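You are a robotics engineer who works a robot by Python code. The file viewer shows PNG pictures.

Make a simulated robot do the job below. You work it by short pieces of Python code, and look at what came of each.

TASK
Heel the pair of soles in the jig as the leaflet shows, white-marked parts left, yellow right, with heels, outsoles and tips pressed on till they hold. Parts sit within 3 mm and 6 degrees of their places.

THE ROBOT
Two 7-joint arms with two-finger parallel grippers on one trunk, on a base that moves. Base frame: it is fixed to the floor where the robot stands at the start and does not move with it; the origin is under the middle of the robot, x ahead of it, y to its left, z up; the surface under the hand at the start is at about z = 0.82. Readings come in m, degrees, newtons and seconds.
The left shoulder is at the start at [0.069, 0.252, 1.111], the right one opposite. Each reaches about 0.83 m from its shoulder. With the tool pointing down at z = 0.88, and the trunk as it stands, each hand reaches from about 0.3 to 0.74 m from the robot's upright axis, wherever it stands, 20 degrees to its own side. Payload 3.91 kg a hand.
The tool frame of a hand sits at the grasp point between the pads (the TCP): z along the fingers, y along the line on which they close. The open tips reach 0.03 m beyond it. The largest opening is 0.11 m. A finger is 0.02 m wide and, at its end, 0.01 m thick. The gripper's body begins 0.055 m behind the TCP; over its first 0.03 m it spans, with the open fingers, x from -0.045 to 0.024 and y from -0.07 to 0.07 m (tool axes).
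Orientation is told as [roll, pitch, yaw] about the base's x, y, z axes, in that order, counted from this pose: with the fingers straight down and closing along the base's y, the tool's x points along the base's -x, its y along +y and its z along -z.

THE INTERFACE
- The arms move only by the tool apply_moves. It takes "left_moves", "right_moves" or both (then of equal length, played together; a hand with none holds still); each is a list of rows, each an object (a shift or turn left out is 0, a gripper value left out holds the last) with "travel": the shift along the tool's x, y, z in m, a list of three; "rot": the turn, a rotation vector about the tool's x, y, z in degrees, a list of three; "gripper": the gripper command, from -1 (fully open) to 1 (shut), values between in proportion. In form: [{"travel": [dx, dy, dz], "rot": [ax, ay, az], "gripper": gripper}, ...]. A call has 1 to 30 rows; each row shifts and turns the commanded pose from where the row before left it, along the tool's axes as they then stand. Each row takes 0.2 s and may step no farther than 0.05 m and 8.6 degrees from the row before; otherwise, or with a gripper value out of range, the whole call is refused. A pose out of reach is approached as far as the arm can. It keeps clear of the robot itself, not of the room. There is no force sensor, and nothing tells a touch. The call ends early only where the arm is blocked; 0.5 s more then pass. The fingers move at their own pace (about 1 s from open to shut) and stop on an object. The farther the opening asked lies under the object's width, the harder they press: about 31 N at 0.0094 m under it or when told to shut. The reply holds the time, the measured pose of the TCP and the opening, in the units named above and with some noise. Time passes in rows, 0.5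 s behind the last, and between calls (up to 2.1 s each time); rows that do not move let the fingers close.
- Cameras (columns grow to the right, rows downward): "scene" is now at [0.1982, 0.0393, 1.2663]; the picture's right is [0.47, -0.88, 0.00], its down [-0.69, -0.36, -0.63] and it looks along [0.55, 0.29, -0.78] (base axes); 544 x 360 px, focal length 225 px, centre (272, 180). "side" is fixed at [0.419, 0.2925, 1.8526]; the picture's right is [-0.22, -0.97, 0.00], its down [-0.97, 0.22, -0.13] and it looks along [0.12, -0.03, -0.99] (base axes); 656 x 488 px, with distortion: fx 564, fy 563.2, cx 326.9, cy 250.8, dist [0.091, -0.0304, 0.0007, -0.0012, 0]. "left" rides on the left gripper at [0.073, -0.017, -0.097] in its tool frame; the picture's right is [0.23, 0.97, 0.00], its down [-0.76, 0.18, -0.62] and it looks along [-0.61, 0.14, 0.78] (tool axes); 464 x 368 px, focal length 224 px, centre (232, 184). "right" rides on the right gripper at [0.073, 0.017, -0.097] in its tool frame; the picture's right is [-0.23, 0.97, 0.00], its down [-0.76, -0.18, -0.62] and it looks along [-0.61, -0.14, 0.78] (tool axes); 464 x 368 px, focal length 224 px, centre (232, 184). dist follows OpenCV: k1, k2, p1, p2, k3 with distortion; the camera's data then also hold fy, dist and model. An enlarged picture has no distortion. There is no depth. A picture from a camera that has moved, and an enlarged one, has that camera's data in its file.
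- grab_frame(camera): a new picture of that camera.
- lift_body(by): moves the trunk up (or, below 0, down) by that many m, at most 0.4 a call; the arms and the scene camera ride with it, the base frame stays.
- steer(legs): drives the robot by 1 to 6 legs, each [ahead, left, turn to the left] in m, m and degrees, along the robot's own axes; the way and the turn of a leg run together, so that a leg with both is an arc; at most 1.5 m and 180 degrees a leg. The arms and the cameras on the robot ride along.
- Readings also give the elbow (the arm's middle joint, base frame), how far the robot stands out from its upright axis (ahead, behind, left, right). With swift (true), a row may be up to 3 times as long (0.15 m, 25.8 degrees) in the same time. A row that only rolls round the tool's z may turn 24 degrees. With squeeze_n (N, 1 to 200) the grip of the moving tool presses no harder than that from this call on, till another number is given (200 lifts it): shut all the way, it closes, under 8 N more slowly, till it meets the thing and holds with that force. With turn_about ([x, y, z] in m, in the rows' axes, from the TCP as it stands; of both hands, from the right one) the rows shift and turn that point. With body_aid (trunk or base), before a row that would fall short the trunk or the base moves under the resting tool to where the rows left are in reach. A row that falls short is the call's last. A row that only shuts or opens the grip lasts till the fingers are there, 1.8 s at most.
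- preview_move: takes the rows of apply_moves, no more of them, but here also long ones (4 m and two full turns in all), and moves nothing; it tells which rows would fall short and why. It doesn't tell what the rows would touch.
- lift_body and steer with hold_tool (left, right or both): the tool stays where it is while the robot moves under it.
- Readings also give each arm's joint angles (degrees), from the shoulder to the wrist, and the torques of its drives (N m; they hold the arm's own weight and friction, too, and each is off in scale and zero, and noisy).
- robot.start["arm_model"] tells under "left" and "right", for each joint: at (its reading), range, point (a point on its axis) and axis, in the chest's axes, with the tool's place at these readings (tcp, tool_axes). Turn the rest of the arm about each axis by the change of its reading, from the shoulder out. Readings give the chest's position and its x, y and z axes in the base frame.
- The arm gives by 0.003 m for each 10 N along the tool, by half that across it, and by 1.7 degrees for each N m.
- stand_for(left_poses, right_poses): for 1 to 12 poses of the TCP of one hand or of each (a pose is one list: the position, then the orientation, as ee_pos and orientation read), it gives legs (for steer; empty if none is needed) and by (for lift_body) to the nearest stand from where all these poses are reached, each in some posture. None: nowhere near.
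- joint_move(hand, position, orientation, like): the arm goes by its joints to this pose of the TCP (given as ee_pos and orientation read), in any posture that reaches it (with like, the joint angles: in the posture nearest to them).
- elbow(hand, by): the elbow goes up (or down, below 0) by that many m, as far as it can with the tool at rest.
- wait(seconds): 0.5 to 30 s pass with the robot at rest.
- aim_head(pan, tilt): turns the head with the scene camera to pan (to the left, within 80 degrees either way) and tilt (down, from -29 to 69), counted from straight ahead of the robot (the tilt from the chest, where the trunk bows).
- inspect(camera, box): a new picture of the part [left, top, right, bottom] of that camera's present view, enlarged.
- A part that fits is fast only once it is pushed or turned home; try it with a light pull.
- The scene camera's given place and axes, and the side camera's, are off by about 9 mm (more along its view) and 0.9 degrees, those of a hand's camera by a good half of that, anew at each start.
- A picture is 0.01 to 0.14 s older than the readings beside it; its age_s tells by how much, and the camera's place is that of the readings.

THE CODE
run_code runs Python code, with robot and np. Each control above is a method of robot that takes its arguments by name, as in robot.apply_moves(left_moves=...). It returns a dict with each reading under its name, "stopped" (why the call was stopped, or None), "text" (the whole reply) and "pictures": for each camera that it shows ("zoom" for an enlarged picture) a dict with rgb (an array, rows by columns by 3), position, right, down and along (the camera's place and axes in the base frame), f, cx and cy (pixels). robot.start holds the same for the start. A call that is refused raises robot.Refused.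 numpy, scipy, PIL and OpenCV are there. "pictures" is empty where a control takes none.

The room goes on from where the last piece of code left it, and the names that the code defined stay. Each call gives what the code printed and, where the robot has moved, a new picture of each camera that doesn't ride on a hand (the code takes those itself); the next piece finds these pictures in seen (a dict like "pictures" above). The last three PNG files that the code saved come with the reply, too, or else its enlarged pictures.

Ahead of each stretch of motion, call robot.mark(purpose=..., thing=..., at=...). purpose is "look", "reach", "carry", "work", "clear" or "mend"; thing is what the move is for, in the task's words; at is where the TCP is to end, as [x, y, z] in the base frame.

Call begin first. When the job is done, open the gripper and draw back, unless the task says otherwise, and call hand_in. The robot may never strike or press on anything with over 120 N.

Request:
begin()

```text
The code runs in /workdir/runs/start0.
time_s: 0.0
left_ee_pos: [0.3351, 0.4107, 1.2013]
left_orientation: [-0.2, -0.1, 0.0]
left_finger_gap: 0.11
left_joint angles: [41.8, 127.9, 12.7, 109.8, 134.7, -99.1, 23.6]
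left_joint torques: [5.96, 15.69, 4.4, -6.2, 0.08, 0.0, 0.0]
left_elbow: [0.0524, 0.5109, 1.3198]
right_ee_pos: [0.51, -0.045, 1.1006]
right_orientation: [-0.1, 0.0, 0.0]
right_finger_gap: 0.11
right_joint angles: [129.6, 14.3, -73.1, 82.8, -81.7, 110.5, -108.5]
right_joint torques: [18.94, -0.4, 7.3, -1.38, 0.1, 0.34, -0.13]
right_elbow: [0.39, -0.3036, 1.1809]
trunk travel left (down, up): [-0.375, 0.139]
robot x, y, heading: [0.0064, 0.0019, -0.1]
stands out: [0.557, 0.3, 0.59, 0.379]
chest position: [0.0518, -0.0005, 1.121]
chest axes: [[0.8749, 0.0, -0.4843], [0.0, 1.0, 0.0], [0.4843, 0.0, 0.8749]]
head pan, tilt: [27.9, 51.1]
at 0 s; pictures: scene, side
```

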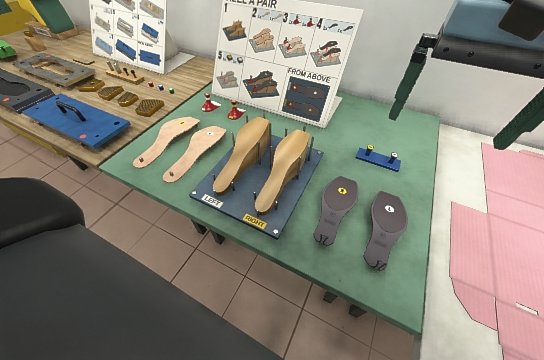

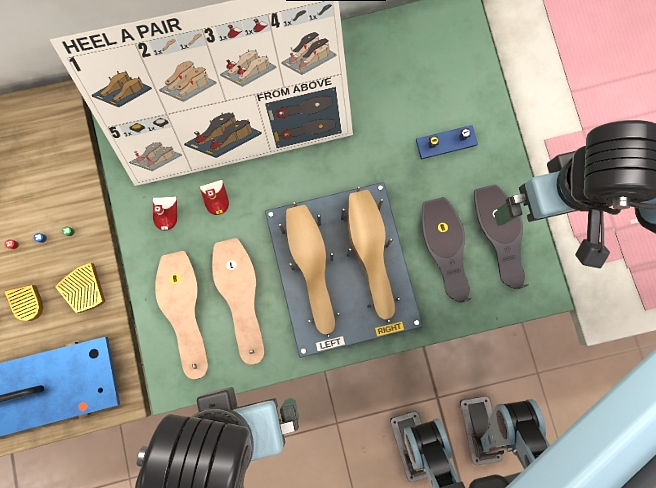

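```python
from PIL import Image
import cv2, json
print(robot.start.keys())
print(robot.start['arm_model'])
def save(p,name):
    Image.fromarray(p['rgb']).save(name)
r=robot.inspect(camera='side',box=[50,0,210,120]);save(r['pictures']['zoom'],'a.png');print(r['pictures']['zoom']['rgb'].shape, {k:v for k,v in r['pictures']['zoom'].items() if k!='rgb'})
r=robot.inspect(camera='side',box=[200,0,360,120]);save(r['pictures']['zoom'],'b.png')
r=robot.inspect(camera='side',box=[90,70,360,200]);save(r['pictures']['zoom'],'c.png')
```

```text
dict_keys(['stopped', 'text', 'time_s', 'left_ee_pos', 'left_orientation', 'left_finger_gap', 'left_joint angles', 'left_joint torques', 'left_elbow', 'right_ee_pos', 'right_orientation', 'right_finger_gap', 'right_joint angles', 'right_joint torques', 'right_elbow', 'trunk travel left (down, up)', 'robot x, y, heading', 'stands out', 'chest position', 'chest axes', 'head pan, tilt', 'pictures', 'arm_model'])
{'left': {'at': [41.77, 127.86, 12.69, 109.76, 134.66, -99.11, 23.64], 'range': [[-66.0, 170.0], [-23.0, 147.0], [-147.0, 147.0], [2.0, 144.0], [-164.0, 164.0], [-115.0, 115.0], [-172.0, 172.0]], 'point': [[0.02, 0.182, 0.0], [0.02, 0.252, 0.0], [-0.0208, 0.3308, 0.0457], [-0.0977, 0.5107, 0.1757], [-0.0328, 0.4929, 0.2534], [0.1164, 0.4107, 0.3743], [0.1431, 0.4106, 0.3262]], 'axis': [[0.0, -1.0, 0.0], [0.7458, 0.0, 0.6661], [0.4088, -0.7896, -0.4577], [0.6769, 0.5987, -0.4282], [-0.7143, 0.3937, -0.5786], [-0.3493, -0.917, -0.1928], [-0.4858, 0.0013, 0.8741]], 'slides': [False, False, False, False, False, False, False], 'tcp': [0.2087, 0.4105, 0.2082], 'tool_axes': [[-0.8741, -0.0023, -0.4858], [-0.0014, 1.0, -0.0022], [0.4858, -0.0013, -0.8741]]}, 'right': {'at': [129.62, 14.35, -73.09, 82.75, -81.66, 110.46, -108.54], 'range': [[-66.0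, 170.0], [-23.0, 147.0], [-147.0, 147.0], [2.0, 144.0], [-164.0, 164.0], [-115.0, 115.0], [-172.0, 172.0]], 'point': [[0.02, -0.182, 0.0], [0.02, -0.252, 0.0], [0.0945, -0.2767, 0.0617], [0.2683, -0.3067, 0.2169], [0.2995, -0.2302, 0.2781], [0.3185, -0.0447, 0.3721], [0.3452, -0.0447, 0.324]], 'axis': [[0.0, -1.0, 0.0], [0.6377, 0.0, -0.7703], [0.7463, -0.2478, 0.6178], [-0.6656, -0.2818, 0.691], [0.0913, 0.8883, 0.4502], [-0.8293, 0.318, -0.4594], [0.4845, 0.0, -0.8748]], 'slides': [False, False, False, False, False, False, False], 'tcp': [0.4106, -0.0447, 0.2059], 'tool_axes': [[-0.8748, 0.0, -0.4845], [0.0, 1.0, 0.0], [0.4845, 0.0, -0.8748]]}}
(489, 656, 3) {'position': array([0.419 , 0.2925, 1.8526]), 'right': array([-0.2241, -0.9746,  0.    ]), 'down': array([-0.9667,  0.2223, -0.1267]), 'along': array([ 0.1235, -0.0284, -0.9919]), 'f': 2326.8, 'cx': 1121.5, 'cy': 1016.7, 'age_s': 0.135}
at 0 s; pictures: a.png, b.png, c.png
```

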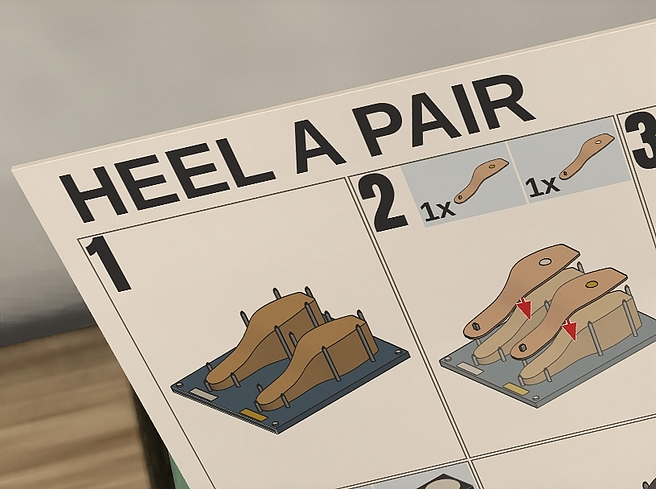

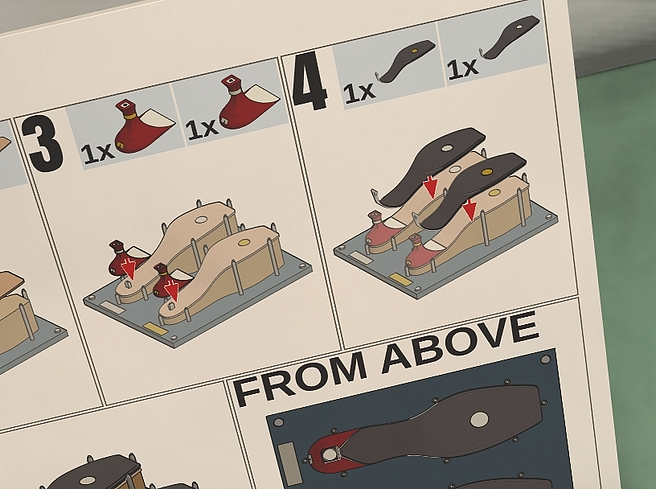

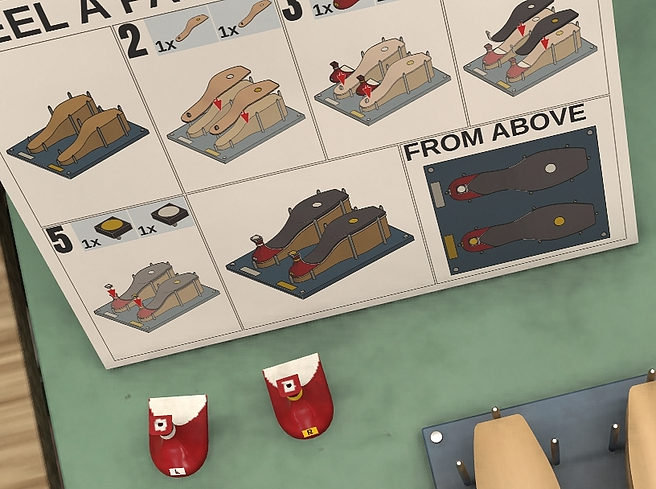

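```python
def zoom(cam,box,name=None):
    r=robot.inspect(camera=cam,box=list(box));p=r['pictures']['zoom']
    if name: save(p,name)
    return p
zoom('side',[100,105,190,175],'a.png')
zoom('side',[175,90,275,165],'b.png')
zoom('side',[255,75,355,150],'c.png')
```

```text
at 0 s; pictures: a.png, b.png, c.png
```

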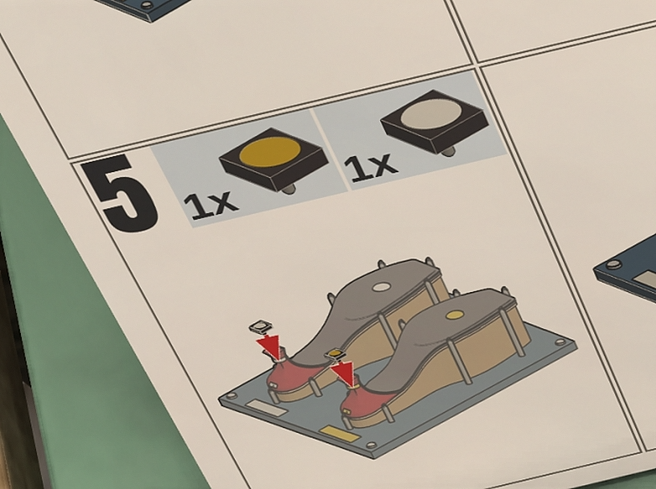

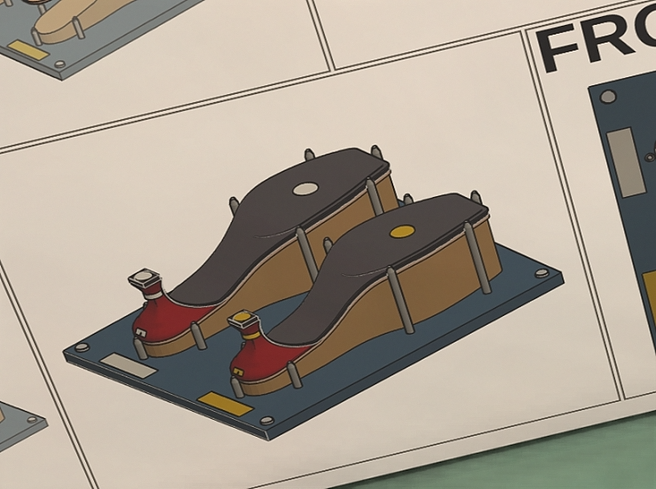

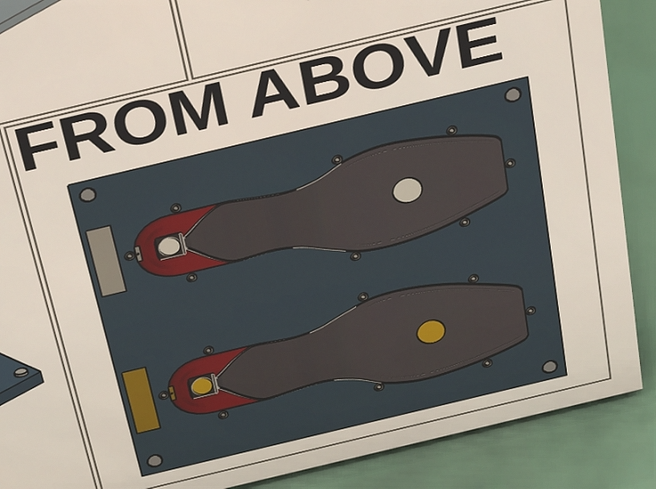

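```python
zoom('scene',[205,0,295,60],'a.png')
zoom('scene',[270,0,360,65],'b.png')
zoom('scene',[205,50,300,115],'c.png')
```

```text
at 0 s; pictures: a.png, b.png, c.png
```

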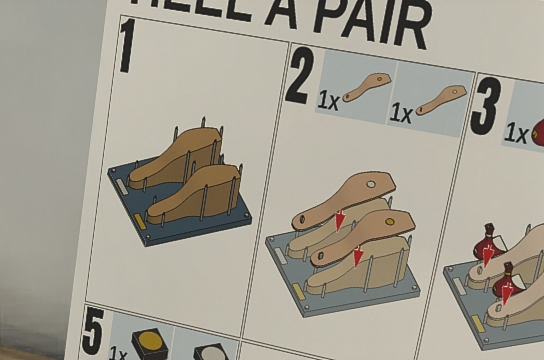

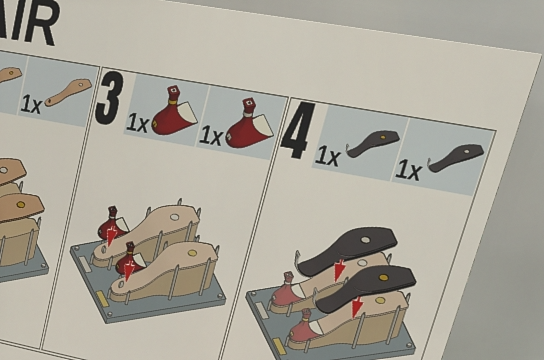

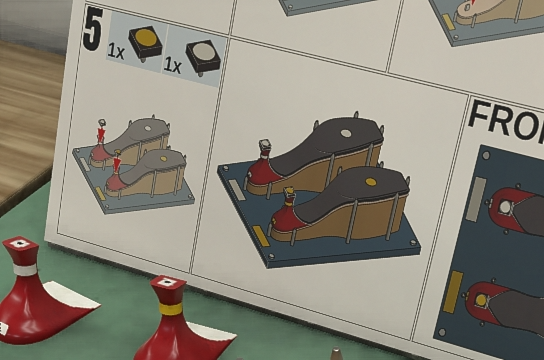

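```python
S={}
S['ins']=zoom('side',[110,225,320,385],'a.png')
S['jig']=zoom('side',[230,175,470,365],'b.png')
S['out']=zoom('side',[380,170,570,315],'c.png')
```

```text
at 0 s; pictures: a.png, b.png, c.png
```

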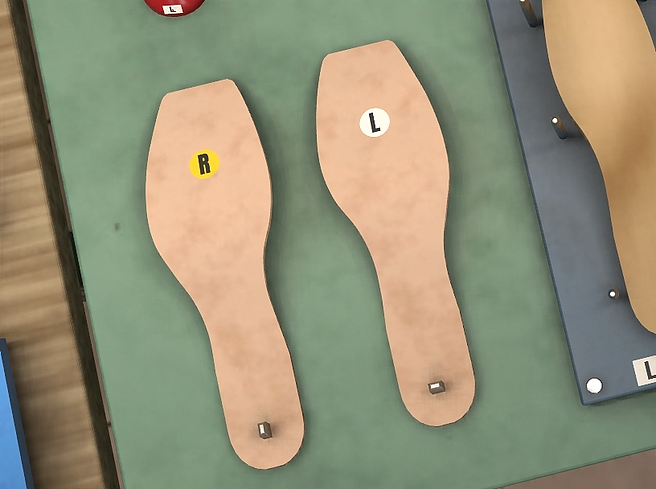

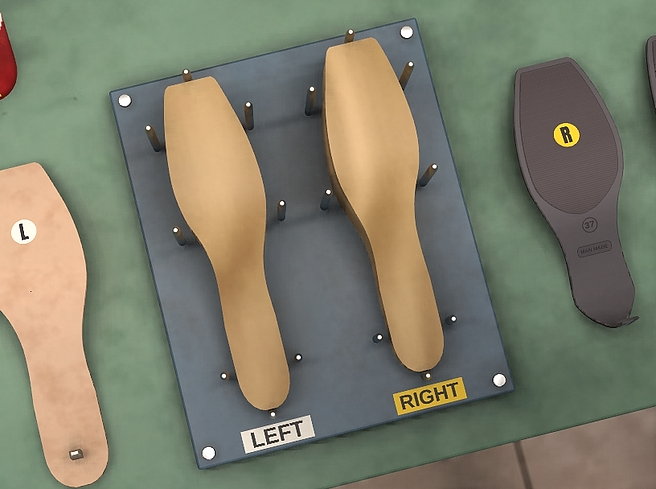

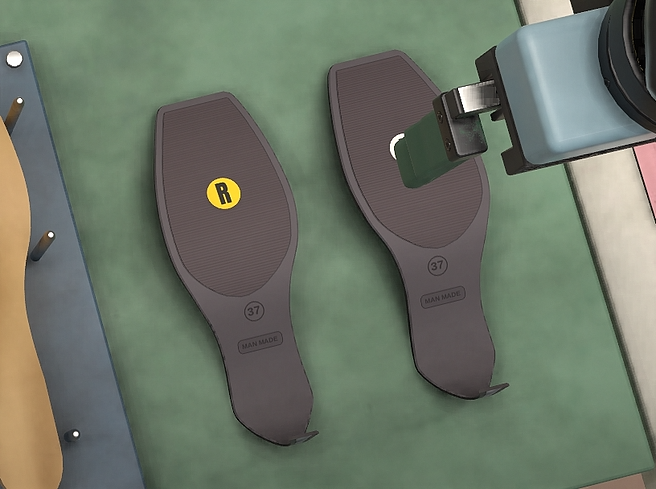

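```python
C={}
C['ins']=zoom('scene',[120,105,240,190],'a.png')
C['jig']=zoom('scene',[175,110,345,245],'b.png')
C['out']=zoom('scene',[290,165,440,280],'c.png')
```

```text
at 0 s; pictures: a.png, b.png, c.png
```

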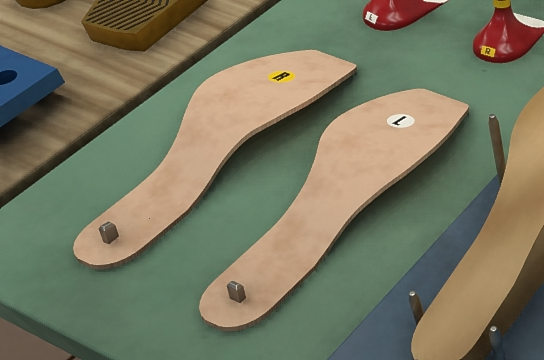

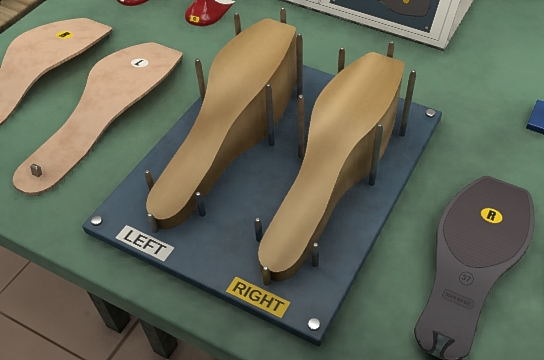

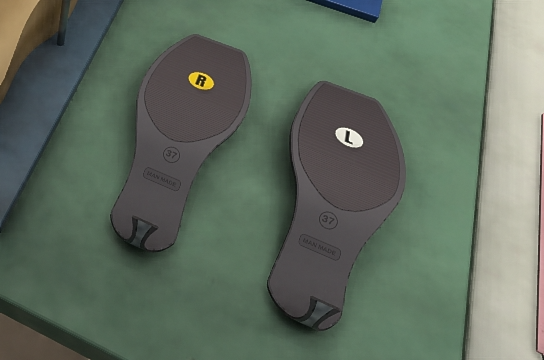

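```python
import time
S['heel']=zoom('side',[135,165,245,245],'a.png')
C['heel']=zoom('scene',[190,80,260,130],'b.png')
C['tip']=zoom('scene',[345,135,415,180],'c.png')
```

```text
at 0 s; pictures: a.png, b.png, c.png
```

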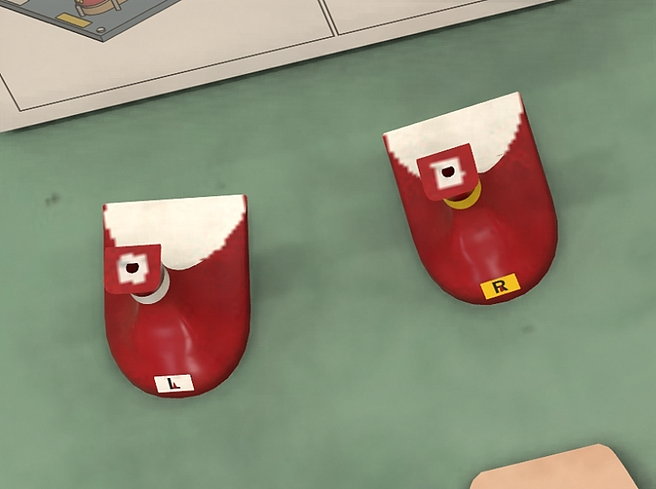

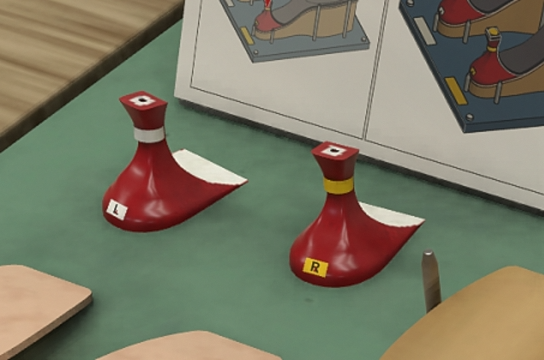

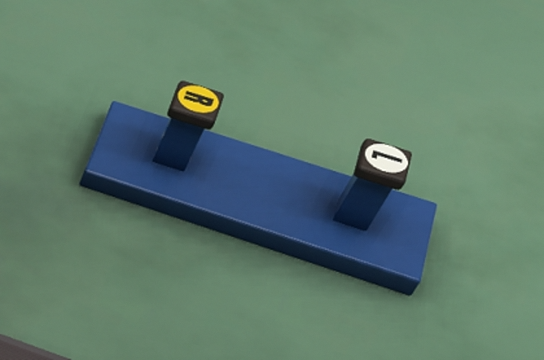

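```python
S['tip']=zoom('side',[400,110,500,175],'a.png')
L0=robot.grab_frame(camera='left')['pictures']['left'];save(L0,'b.png')
R0=robot.grab_frame(camera='right')['pictures']['right'];save(R0,'c.png')
for p in (L0,R0,robot.start['pictures']['side'],robot.start['pictures']['scene']): print({k:v for k,v in p.items() if k!='rgb'})
```

```text
{'position': array([0.2628, 0.3934, 1.2985]), 'right': array([-0.2286,  0.9735, -0.0015]), 'down': array([0.7602, 0.1795, 0.6243]), 'along': array([ 0.608 ,  0.1415, -0.7812]), 'f': 224.3, 'cx': 232.0, 'cy': 184.0, 'age_s': 0.112}
{'position': array([ 0.4386, -0.0294,  1.1995]), 'right': array([ 0.2261,  0.9741, -0.0018]), 'down': array([ 0.7617, -0.1756,  0.6237]), 'along': array([ 0.6072, -0.1424, -0.7817]), 'f': 224.3, 'cx': 232.0, 'cy': 184.0, 'age_s': 0.127}
{'position': array([0.419 , 0.2925, 1.8526]), 'right': array([-0.2241, -0.9746,  0.    ]), 'down': array([-0.9667,  0.2223, -0.1267]), 'along': array([ 0.1235, -0.0284, -0.9919]), 'f': 564.0, 'cx': 326.9, 'cy': 250.8, 'fy': 563.2, 'dist': array([ 0.091 , -0.0304,  0.0007, -0.0012,  0.    ]), 'model': 'radial', 'age_s': 0.135}
{'position': array([0.1982, 0.0393, 1.2663]), 'right': array([ 0.4676, -0.884 ,  0.    ]), 'down': array([-0.6883, -0.3641, -0.6275]), 'along': array([ 0.5547,  0.2934, -0.7786]), 'f': 225.4, 'cx': 272.0, 'cy': 180.0, 'age_s': 0.119}
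at 0 s; pictures: a.png, b.png, c.png
```

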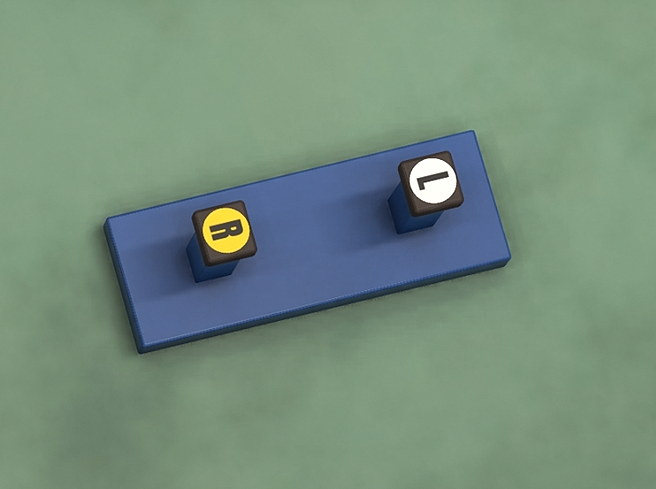

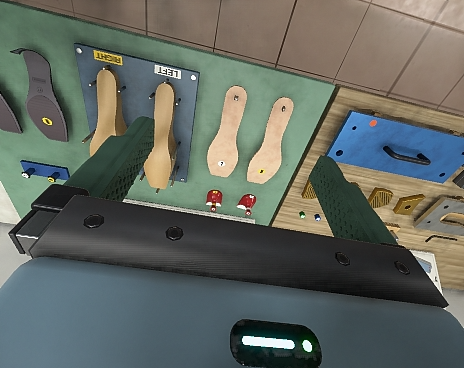

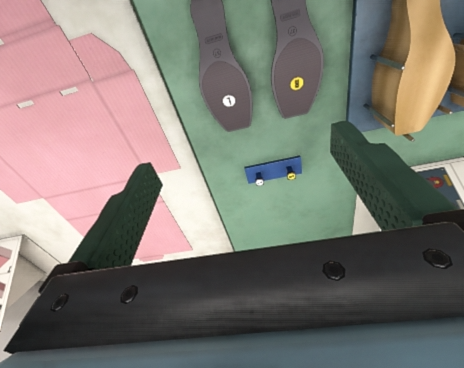

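```python
np.set_printoptions(precision=4,suppress=True,linewidth=160)
for i in range(3):
    r=robot.inspect(camera='left',box=[100,50,100+464/6,50+368/6]);p=r['pictures']['zoom']
    print(p['rgb'].shape,{k:v for k,v in p.items() if k!='rgb'})
print(r.keys()); print(r['text'])
r=robot.grab_frame(camera='left');print(r.keys()); print(r['text'])
for cam,(w,h) in dict(side=(656,488),scene=(544,360),right=(464,368)).items():
    r=robot.inspect(camera=cam,box=[100,50,100+w/6,50+h/6]);p=r['pictures']['zoom']
    print(cam,p['rgb'].shape,{k:v for k,v in p.items() if k!='rgb'})
print([m for m in dir(robot) if not m.startswith('_')])
```

```text
(368, 464, 3) {'position': array([0.2628, 0.3934, 1.2985]), 'right': array([-0.2286,  0.9735, -0.0015]), 'down': array([0.7602, 0.1795, 0.6243]), 'along': array([ 0.608 ,  0.1415, -0.7812]), 'f': 1346.3, 'cx': 792.3, 'cy': 804.4, 'age_s': 0.112}
(368, 464, 3) {'position': array([0.2628, 0.3934, 1.2985]), 'right': array([-0.2286,  0.9735, -0.0015]), 'down': array([0.7602, 0.1795, 0.6243]), 'along': array([ 0.608 ,  0.1415, -0.7812]), 'f': 1346.3, 'cx': 792.3, 'cy': 804.4, 'age_s': 0.112}
(368, 464, 3) {'position': array([0.2628, 0.3934, 1.2985]), 'right': array([-0.2286,  0.9735, -0.0015]), 'down': array([0.7602, 0.1795, 0.6243]), 'along': array([ 0.608 ,  0.1415, -0.7812]), 'f': 1346.3, 'cx': 792.3, 'cy': 804.4, 'age_s': 0.112}
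dict_keys(['stopped', 'text', '6.00 times; it has an f, cx and cy of its own', 'pictures'])
6.00 times; it has an f, cx and cy of its own
dict_keys(['stopped', 'text', 'taken', 'pictures'])
taken
side (489, 656, 3) {'position': array([0.419 , 0.2925, 1.8526]), 'right': array([-0.2241, -0.9746,  0.    ]), 'down': array([-0.9667,  0.2223, -0.1267]), 'along': array([ 0.1235, -0.0284, -0.9919]), 'f': 3417.4, 'cx': 1354.0, 'cy': 1201.7, 'age_s': 0.135}
scene (360, 544, 3) {'position': array([0.1982, 0.0393, 1.2663]), 'right': array([ 0.4676, -0.884 ,  0.    ]), 'down': array([-0.6883, -0.3641, -0.6275]), 'along': array([ 0.5547,  0.2934, -0.7786]), 'f': 1351.8, 'cx': 1031.6, 'cy': 779.8, 'age_s': 0.119}
right (368, 464, 3) {'position': array([ 0.4386, -0.0294,  1.1995]), 'right': array([ 0.2261,  0.9741, -0.0018]), 'down': array([ 0.7617, -0.1756,  0.6237]), 'along': array([ 0.6072, -0.1424, -0.7817]), 'f': 1346.3, 'cx': 792.3, 'cy': 804.4, 'age_s': 0.127}
['Refused', 'start']
at 0 s; pictures: 027_zoom.png, 028_zoom.png, 029_zoom.png
```

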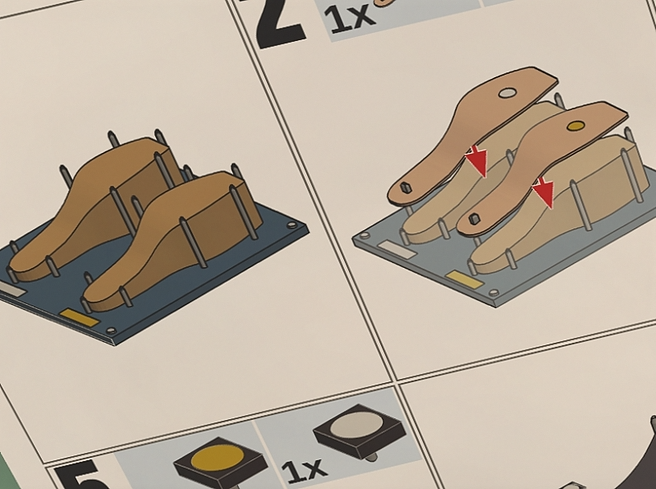

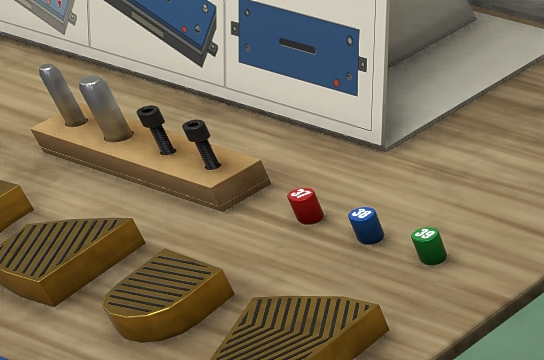

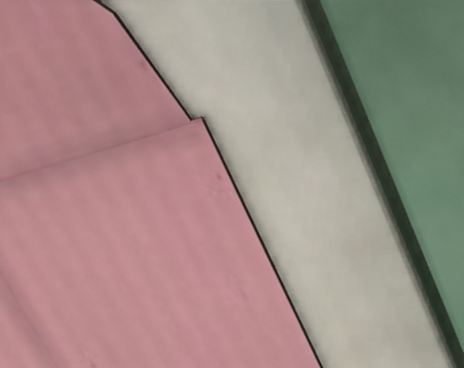

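```python
import pickle, os
from scipy.spatial.transform import Rotation as Rot
from scipy.optimize import least_squares
SZ=dict(side=(656,488),scene=(544,360),left=(464,368),right=(464,368))
F0=dict(side=564.0,scene=225.35,left=224.35,right=224.35)
def hires(cam,box=None,k=6):
    w,h=SZ[cam]
    if box is None: box=[0,0,w,h]
    tw,th=w/k,h/k
    nx=max(1,int(np.ceil((box[2]-box[0]-tw)/(tw*0.94)-1e-6))+1); ny=max(1,int(np.ceil((box[3]-box[1]-th)/(th*0.94)-1e-6))+1)
    xs=np.linspace(box[0],max(box[0],box[2]-tw),nx); ys=np.linspace(box[1],max(box[1],box[3]-th),ny)
    f=F0[cam]*k; W,H=w*k,h*k; cx,cy=W/2,H/2
    acc=np.zeros((H,W,3),np.float32); wt=np.zeros((H,W),np.float32)
    for y in ys:
        for x in xs:
            x=min(x,w-tw); y=min(y,h-th)
            p=robot.inspect(camera=cam,box=[float(x),float(y),float(x+tw),float(y+th)])['pictures']['zoom']
            s=f/p['f']; hh,ww=p['rgb'].shape[:2]
            M=np.array([[s,0,(0.5-p['cx'])*s+cx-0.5],[0,s,(0.5-p['cy'])*s+cy-0.5]])
            x0=max(0,int(M[0,2])-2);y0=max(0,int(M[1,2])-2);x1=min(W,int(M[0,2]+ww*s)+3);y1=min(H,int(M[1,2]+hh*s)+3)
            if x1<=x0 or y1<=y0: continue
            M[0,2]-=x0;M[1,2]-=y0
            m=np.minimum(np.minimum(np.arange(ww),np.arange(ww)[::-1])[None,:],np.minimum(np.arange(hh),np.arange(hh)[::-1])[:,None]).astype(np.float32).clip(0.01,12)
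            im=cv2.warpAffine(p['rgb'].astype(np.float32),M,(x1-x0,y1-y0),flags=cv2.INTER_CUBIC,borderMode=cv2.BORDER_REPLICATE)
            mm=cv2.warpAffine(m,M,(x1-x0,y1-y0),flags=cv2.INTER_LINEAR)
            acc[y0:y1,x0:x1]+=im*mm[...,None]; wt[y0:y1,x0:x1]+=mm
    img=(acc/np.maximum(wt,1e-6)[...,None]).clip(0,255).astype(np.uint8)
    return dict(rgb=img,position=p['position'],right=p['right'],down=p['down'],along=p['along'],f=f,cx=cx,cy=cy,cam=cam)
V={}
t=time.time()
V['side0']=hires('side',[100,100,560,400]);print(time.time()-t)
V['scene0']=hires('scene',[100,60,440,300]);print(time.time()-t)
V['left0']=hires('left',[0,20,340,240]);print(time.time()-t)
V['right0']=hires('right',[140,0,464,220]);print(time.time()-t)
for k in V: Image.fromarray(V[k]['rgb']).save('/workdir/%s.jpg'%k,quality=95)
def crop(v,box,name,scale=1,grid=100):
    im=V[v]['rgb'] if isinstance(v,str) else v
    x0,y0,x1,y1=[int(b) for b in box]
    pad=cv2.copyMakeBorder(im,max(0,-y0),max(0,y1-im.shape[0]),max(0,-x0),max(0,x1-im.shape[1]),cv2.BORDER_CONSTANT)
    c=pad[max(0,y0):max(0,y0)+y1-y0,max(0,x0):max(0,x0)+x1-x0].copy()
    c=cv2.resize(c,None,fx=scale,fy=scale,interpolation=cv2.INTER_CUBIC if scale>=1 else cv2.INTER_AREA)
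    if grid:
        for x in range((x0//grid+1)*grid,x1,grid):
            X=int((x-x0)*scale); cv2.line(c,(X,0),(X,8),(255,255,0),1); cv2.putText(c,str(x),(X-14,20),0,0.4,(255,255,0),1)
        for y in range((y0//grid+1)*grid,y1,grid):
            Y=int((y-y0)*scale); cv2.line(c,(0,Y),(8,Y),(255,255,0),1); cv2.putText(c,str(y),(10,Y+4),0,0.4,(255,255,0),1)
    if name: Image.fromarray(c).save(name)
    return c
crop('left0',[400,200,1900,1400],'a.png')
crop('right0',[1100,0,2784,1200],'b.png')
crop('scene0',[750,500,2050,1500],'c.png')
```

```text
22.642686128616333
34.636767864227295
45.1233868598938
55.37512993812561
at 0 s; pictures: a.png, b.png, c.png
```

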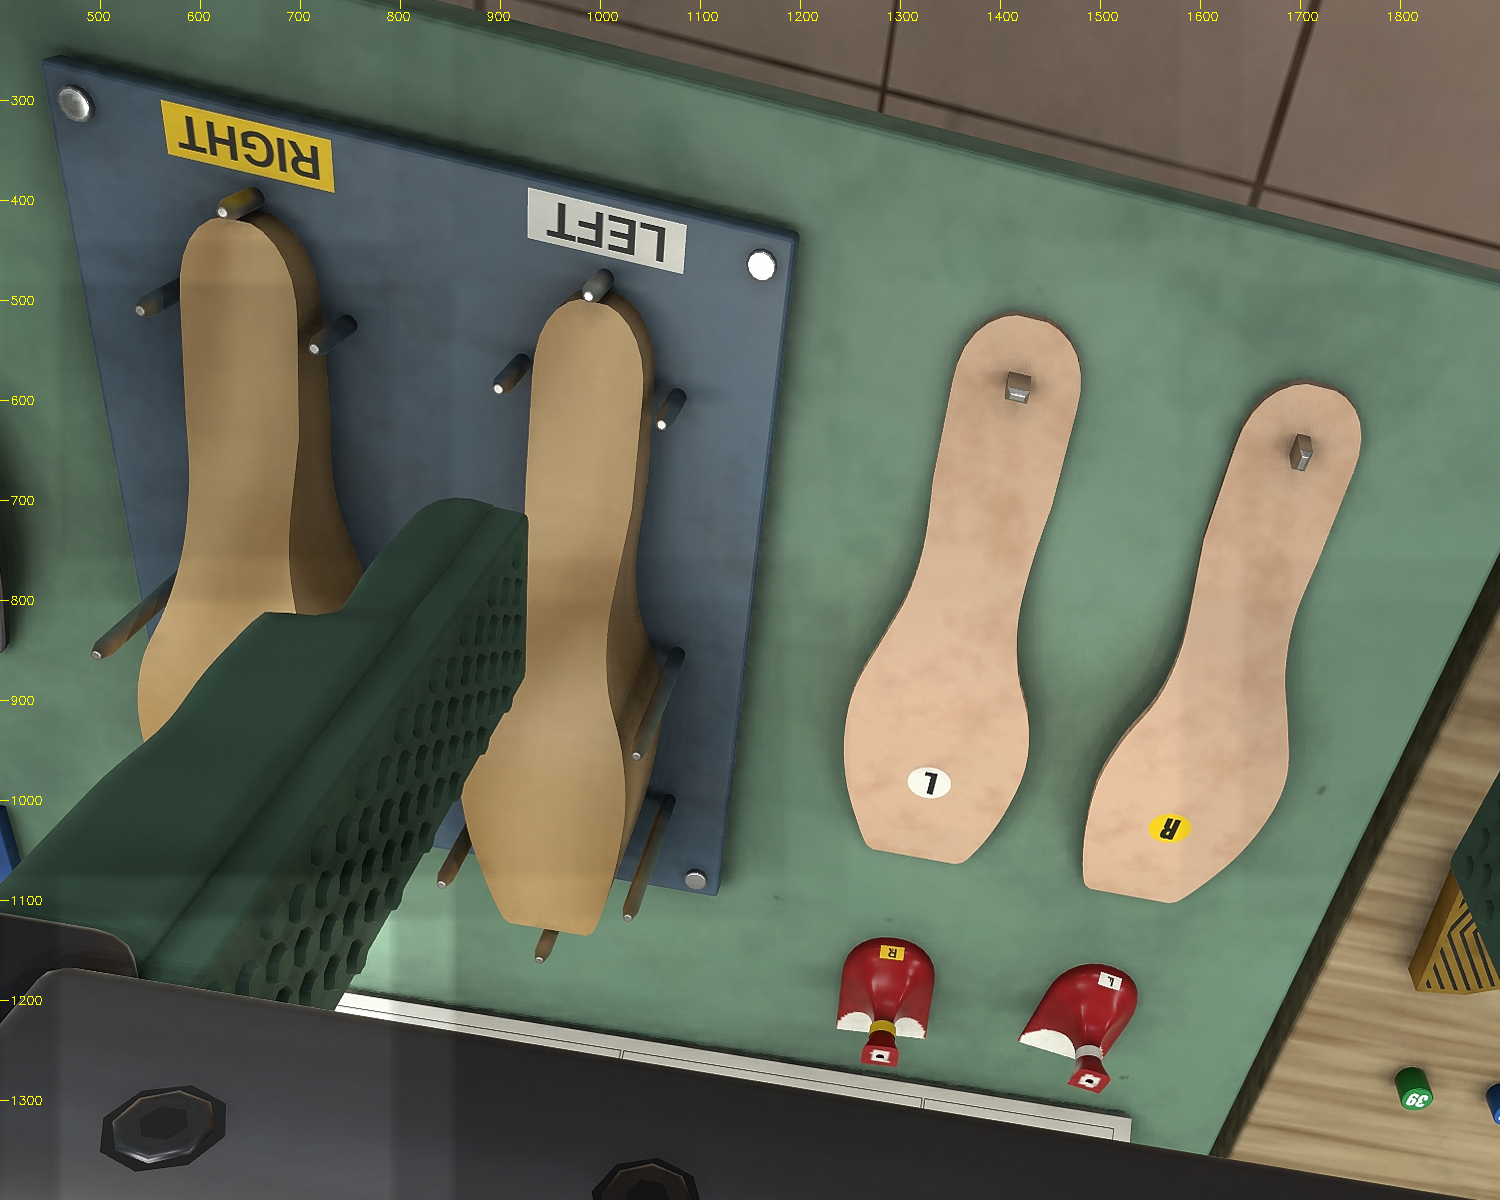

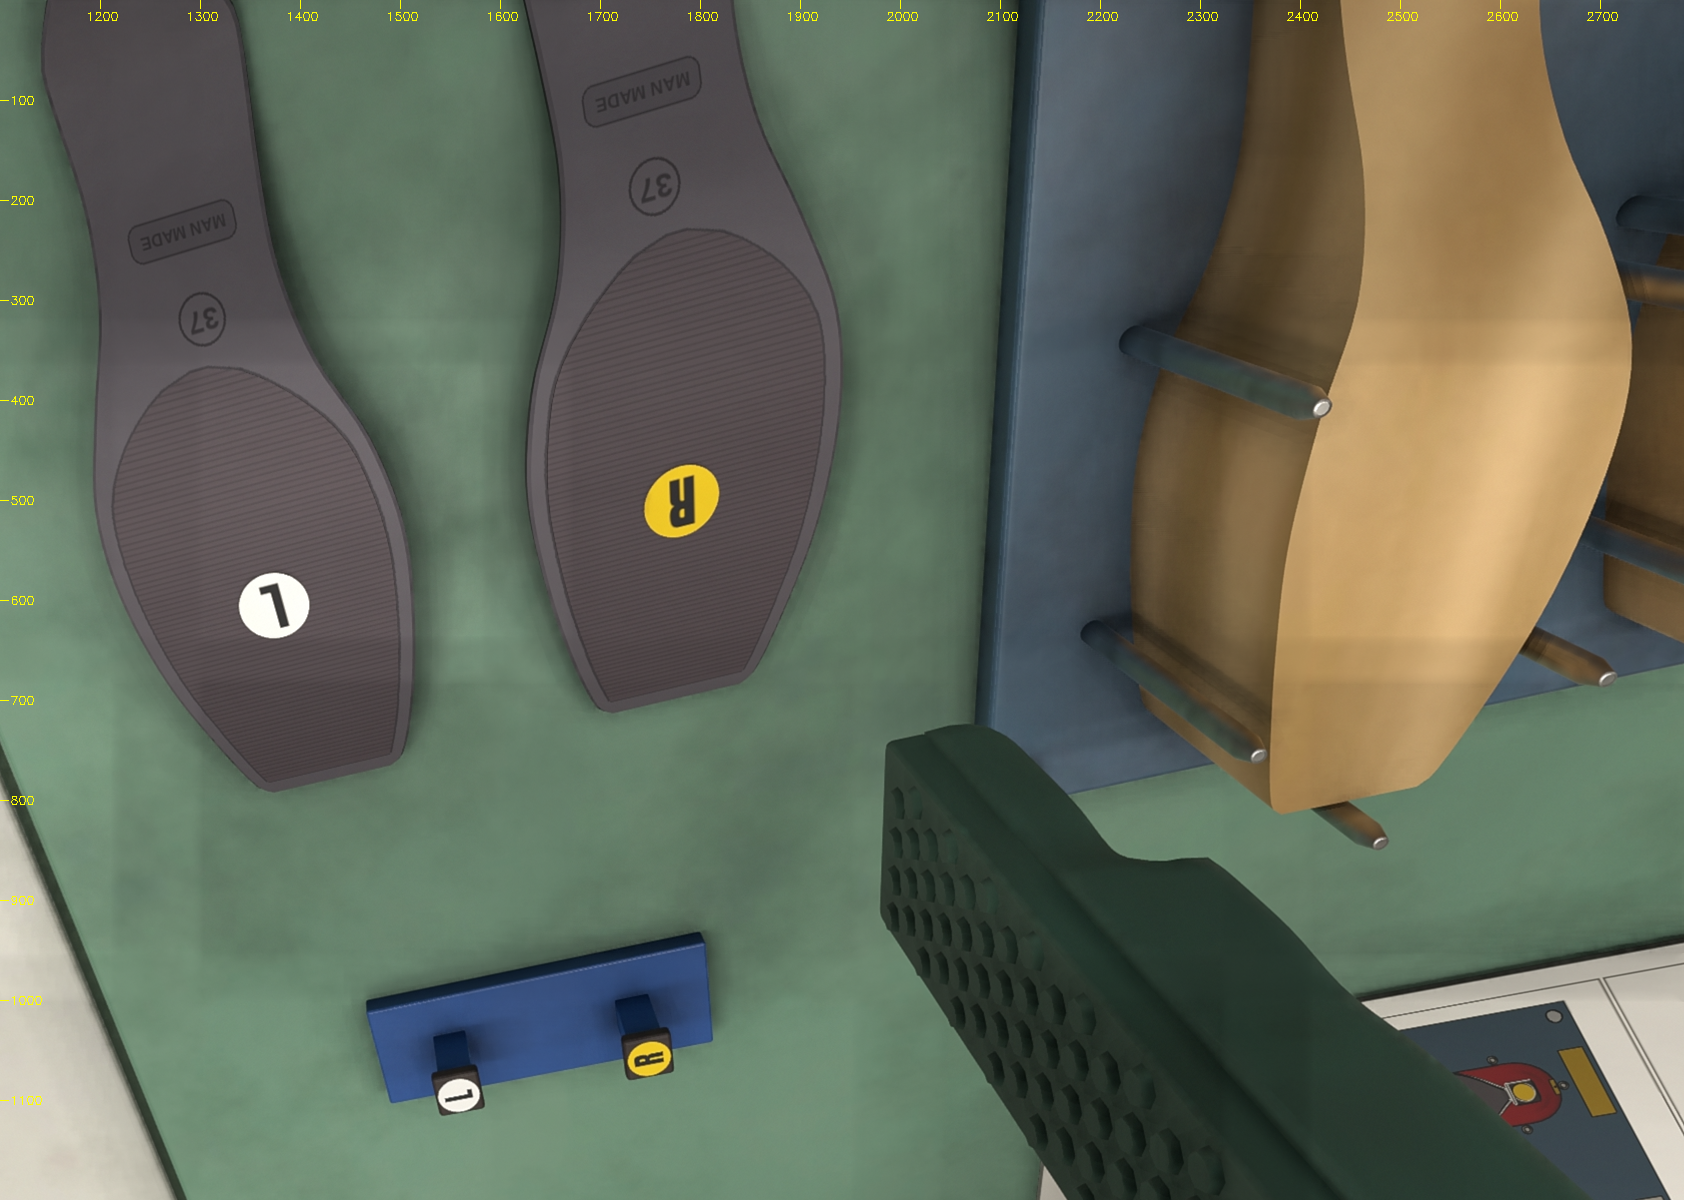

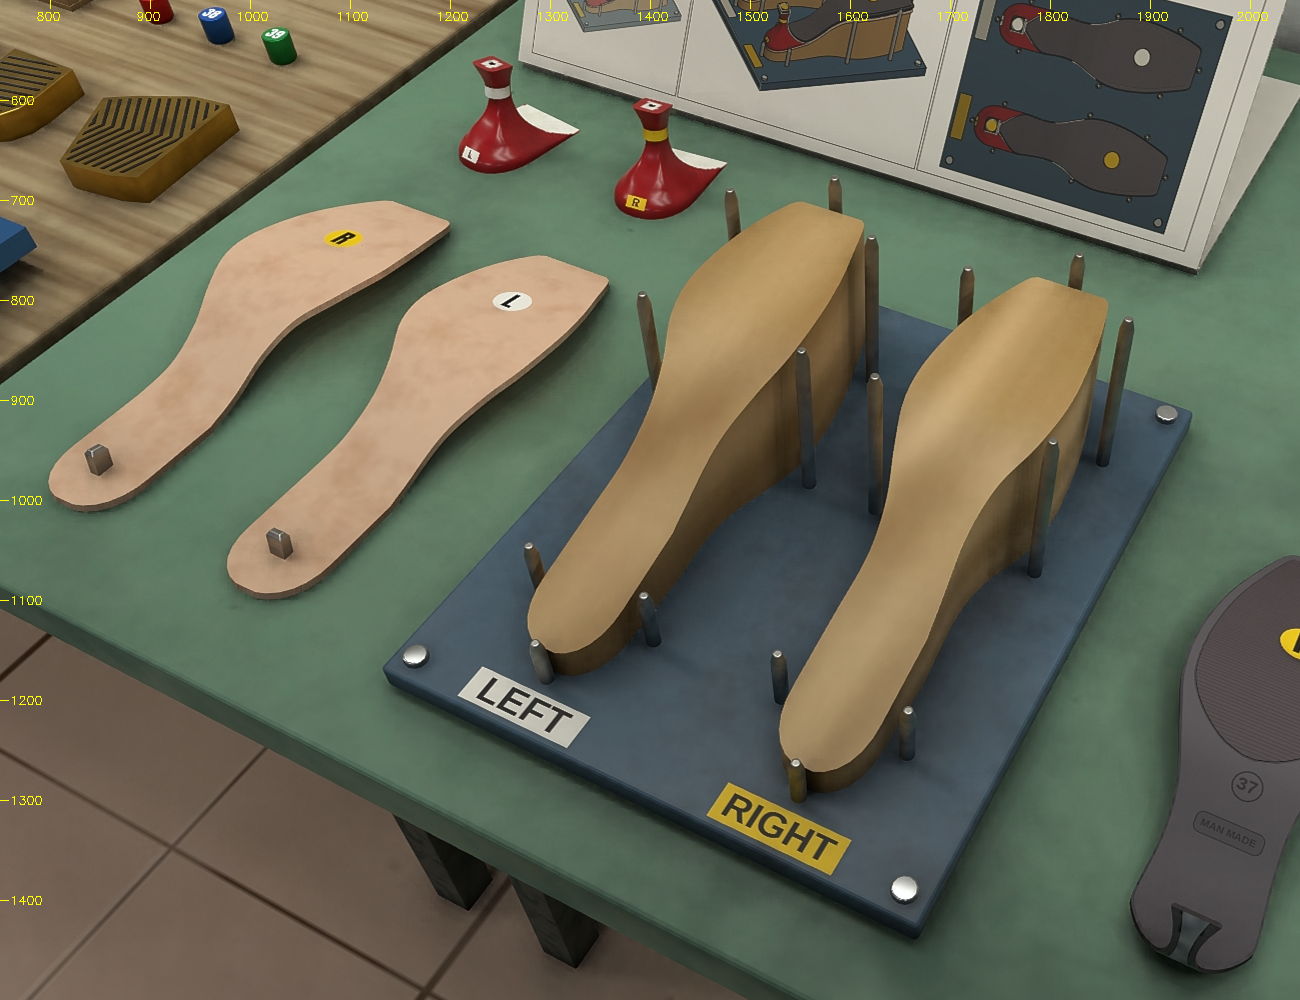

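```python
crop('side0',[800,1000,2000,2350],'a.png')
crop('side0',[1550,650,3250,2200],'b.png')
crop('scene0',[1800,800,2600,1700],'c.png',scale=1.5)
```

```text
at 0 s; pictures: a.png, b.png, c.png
```

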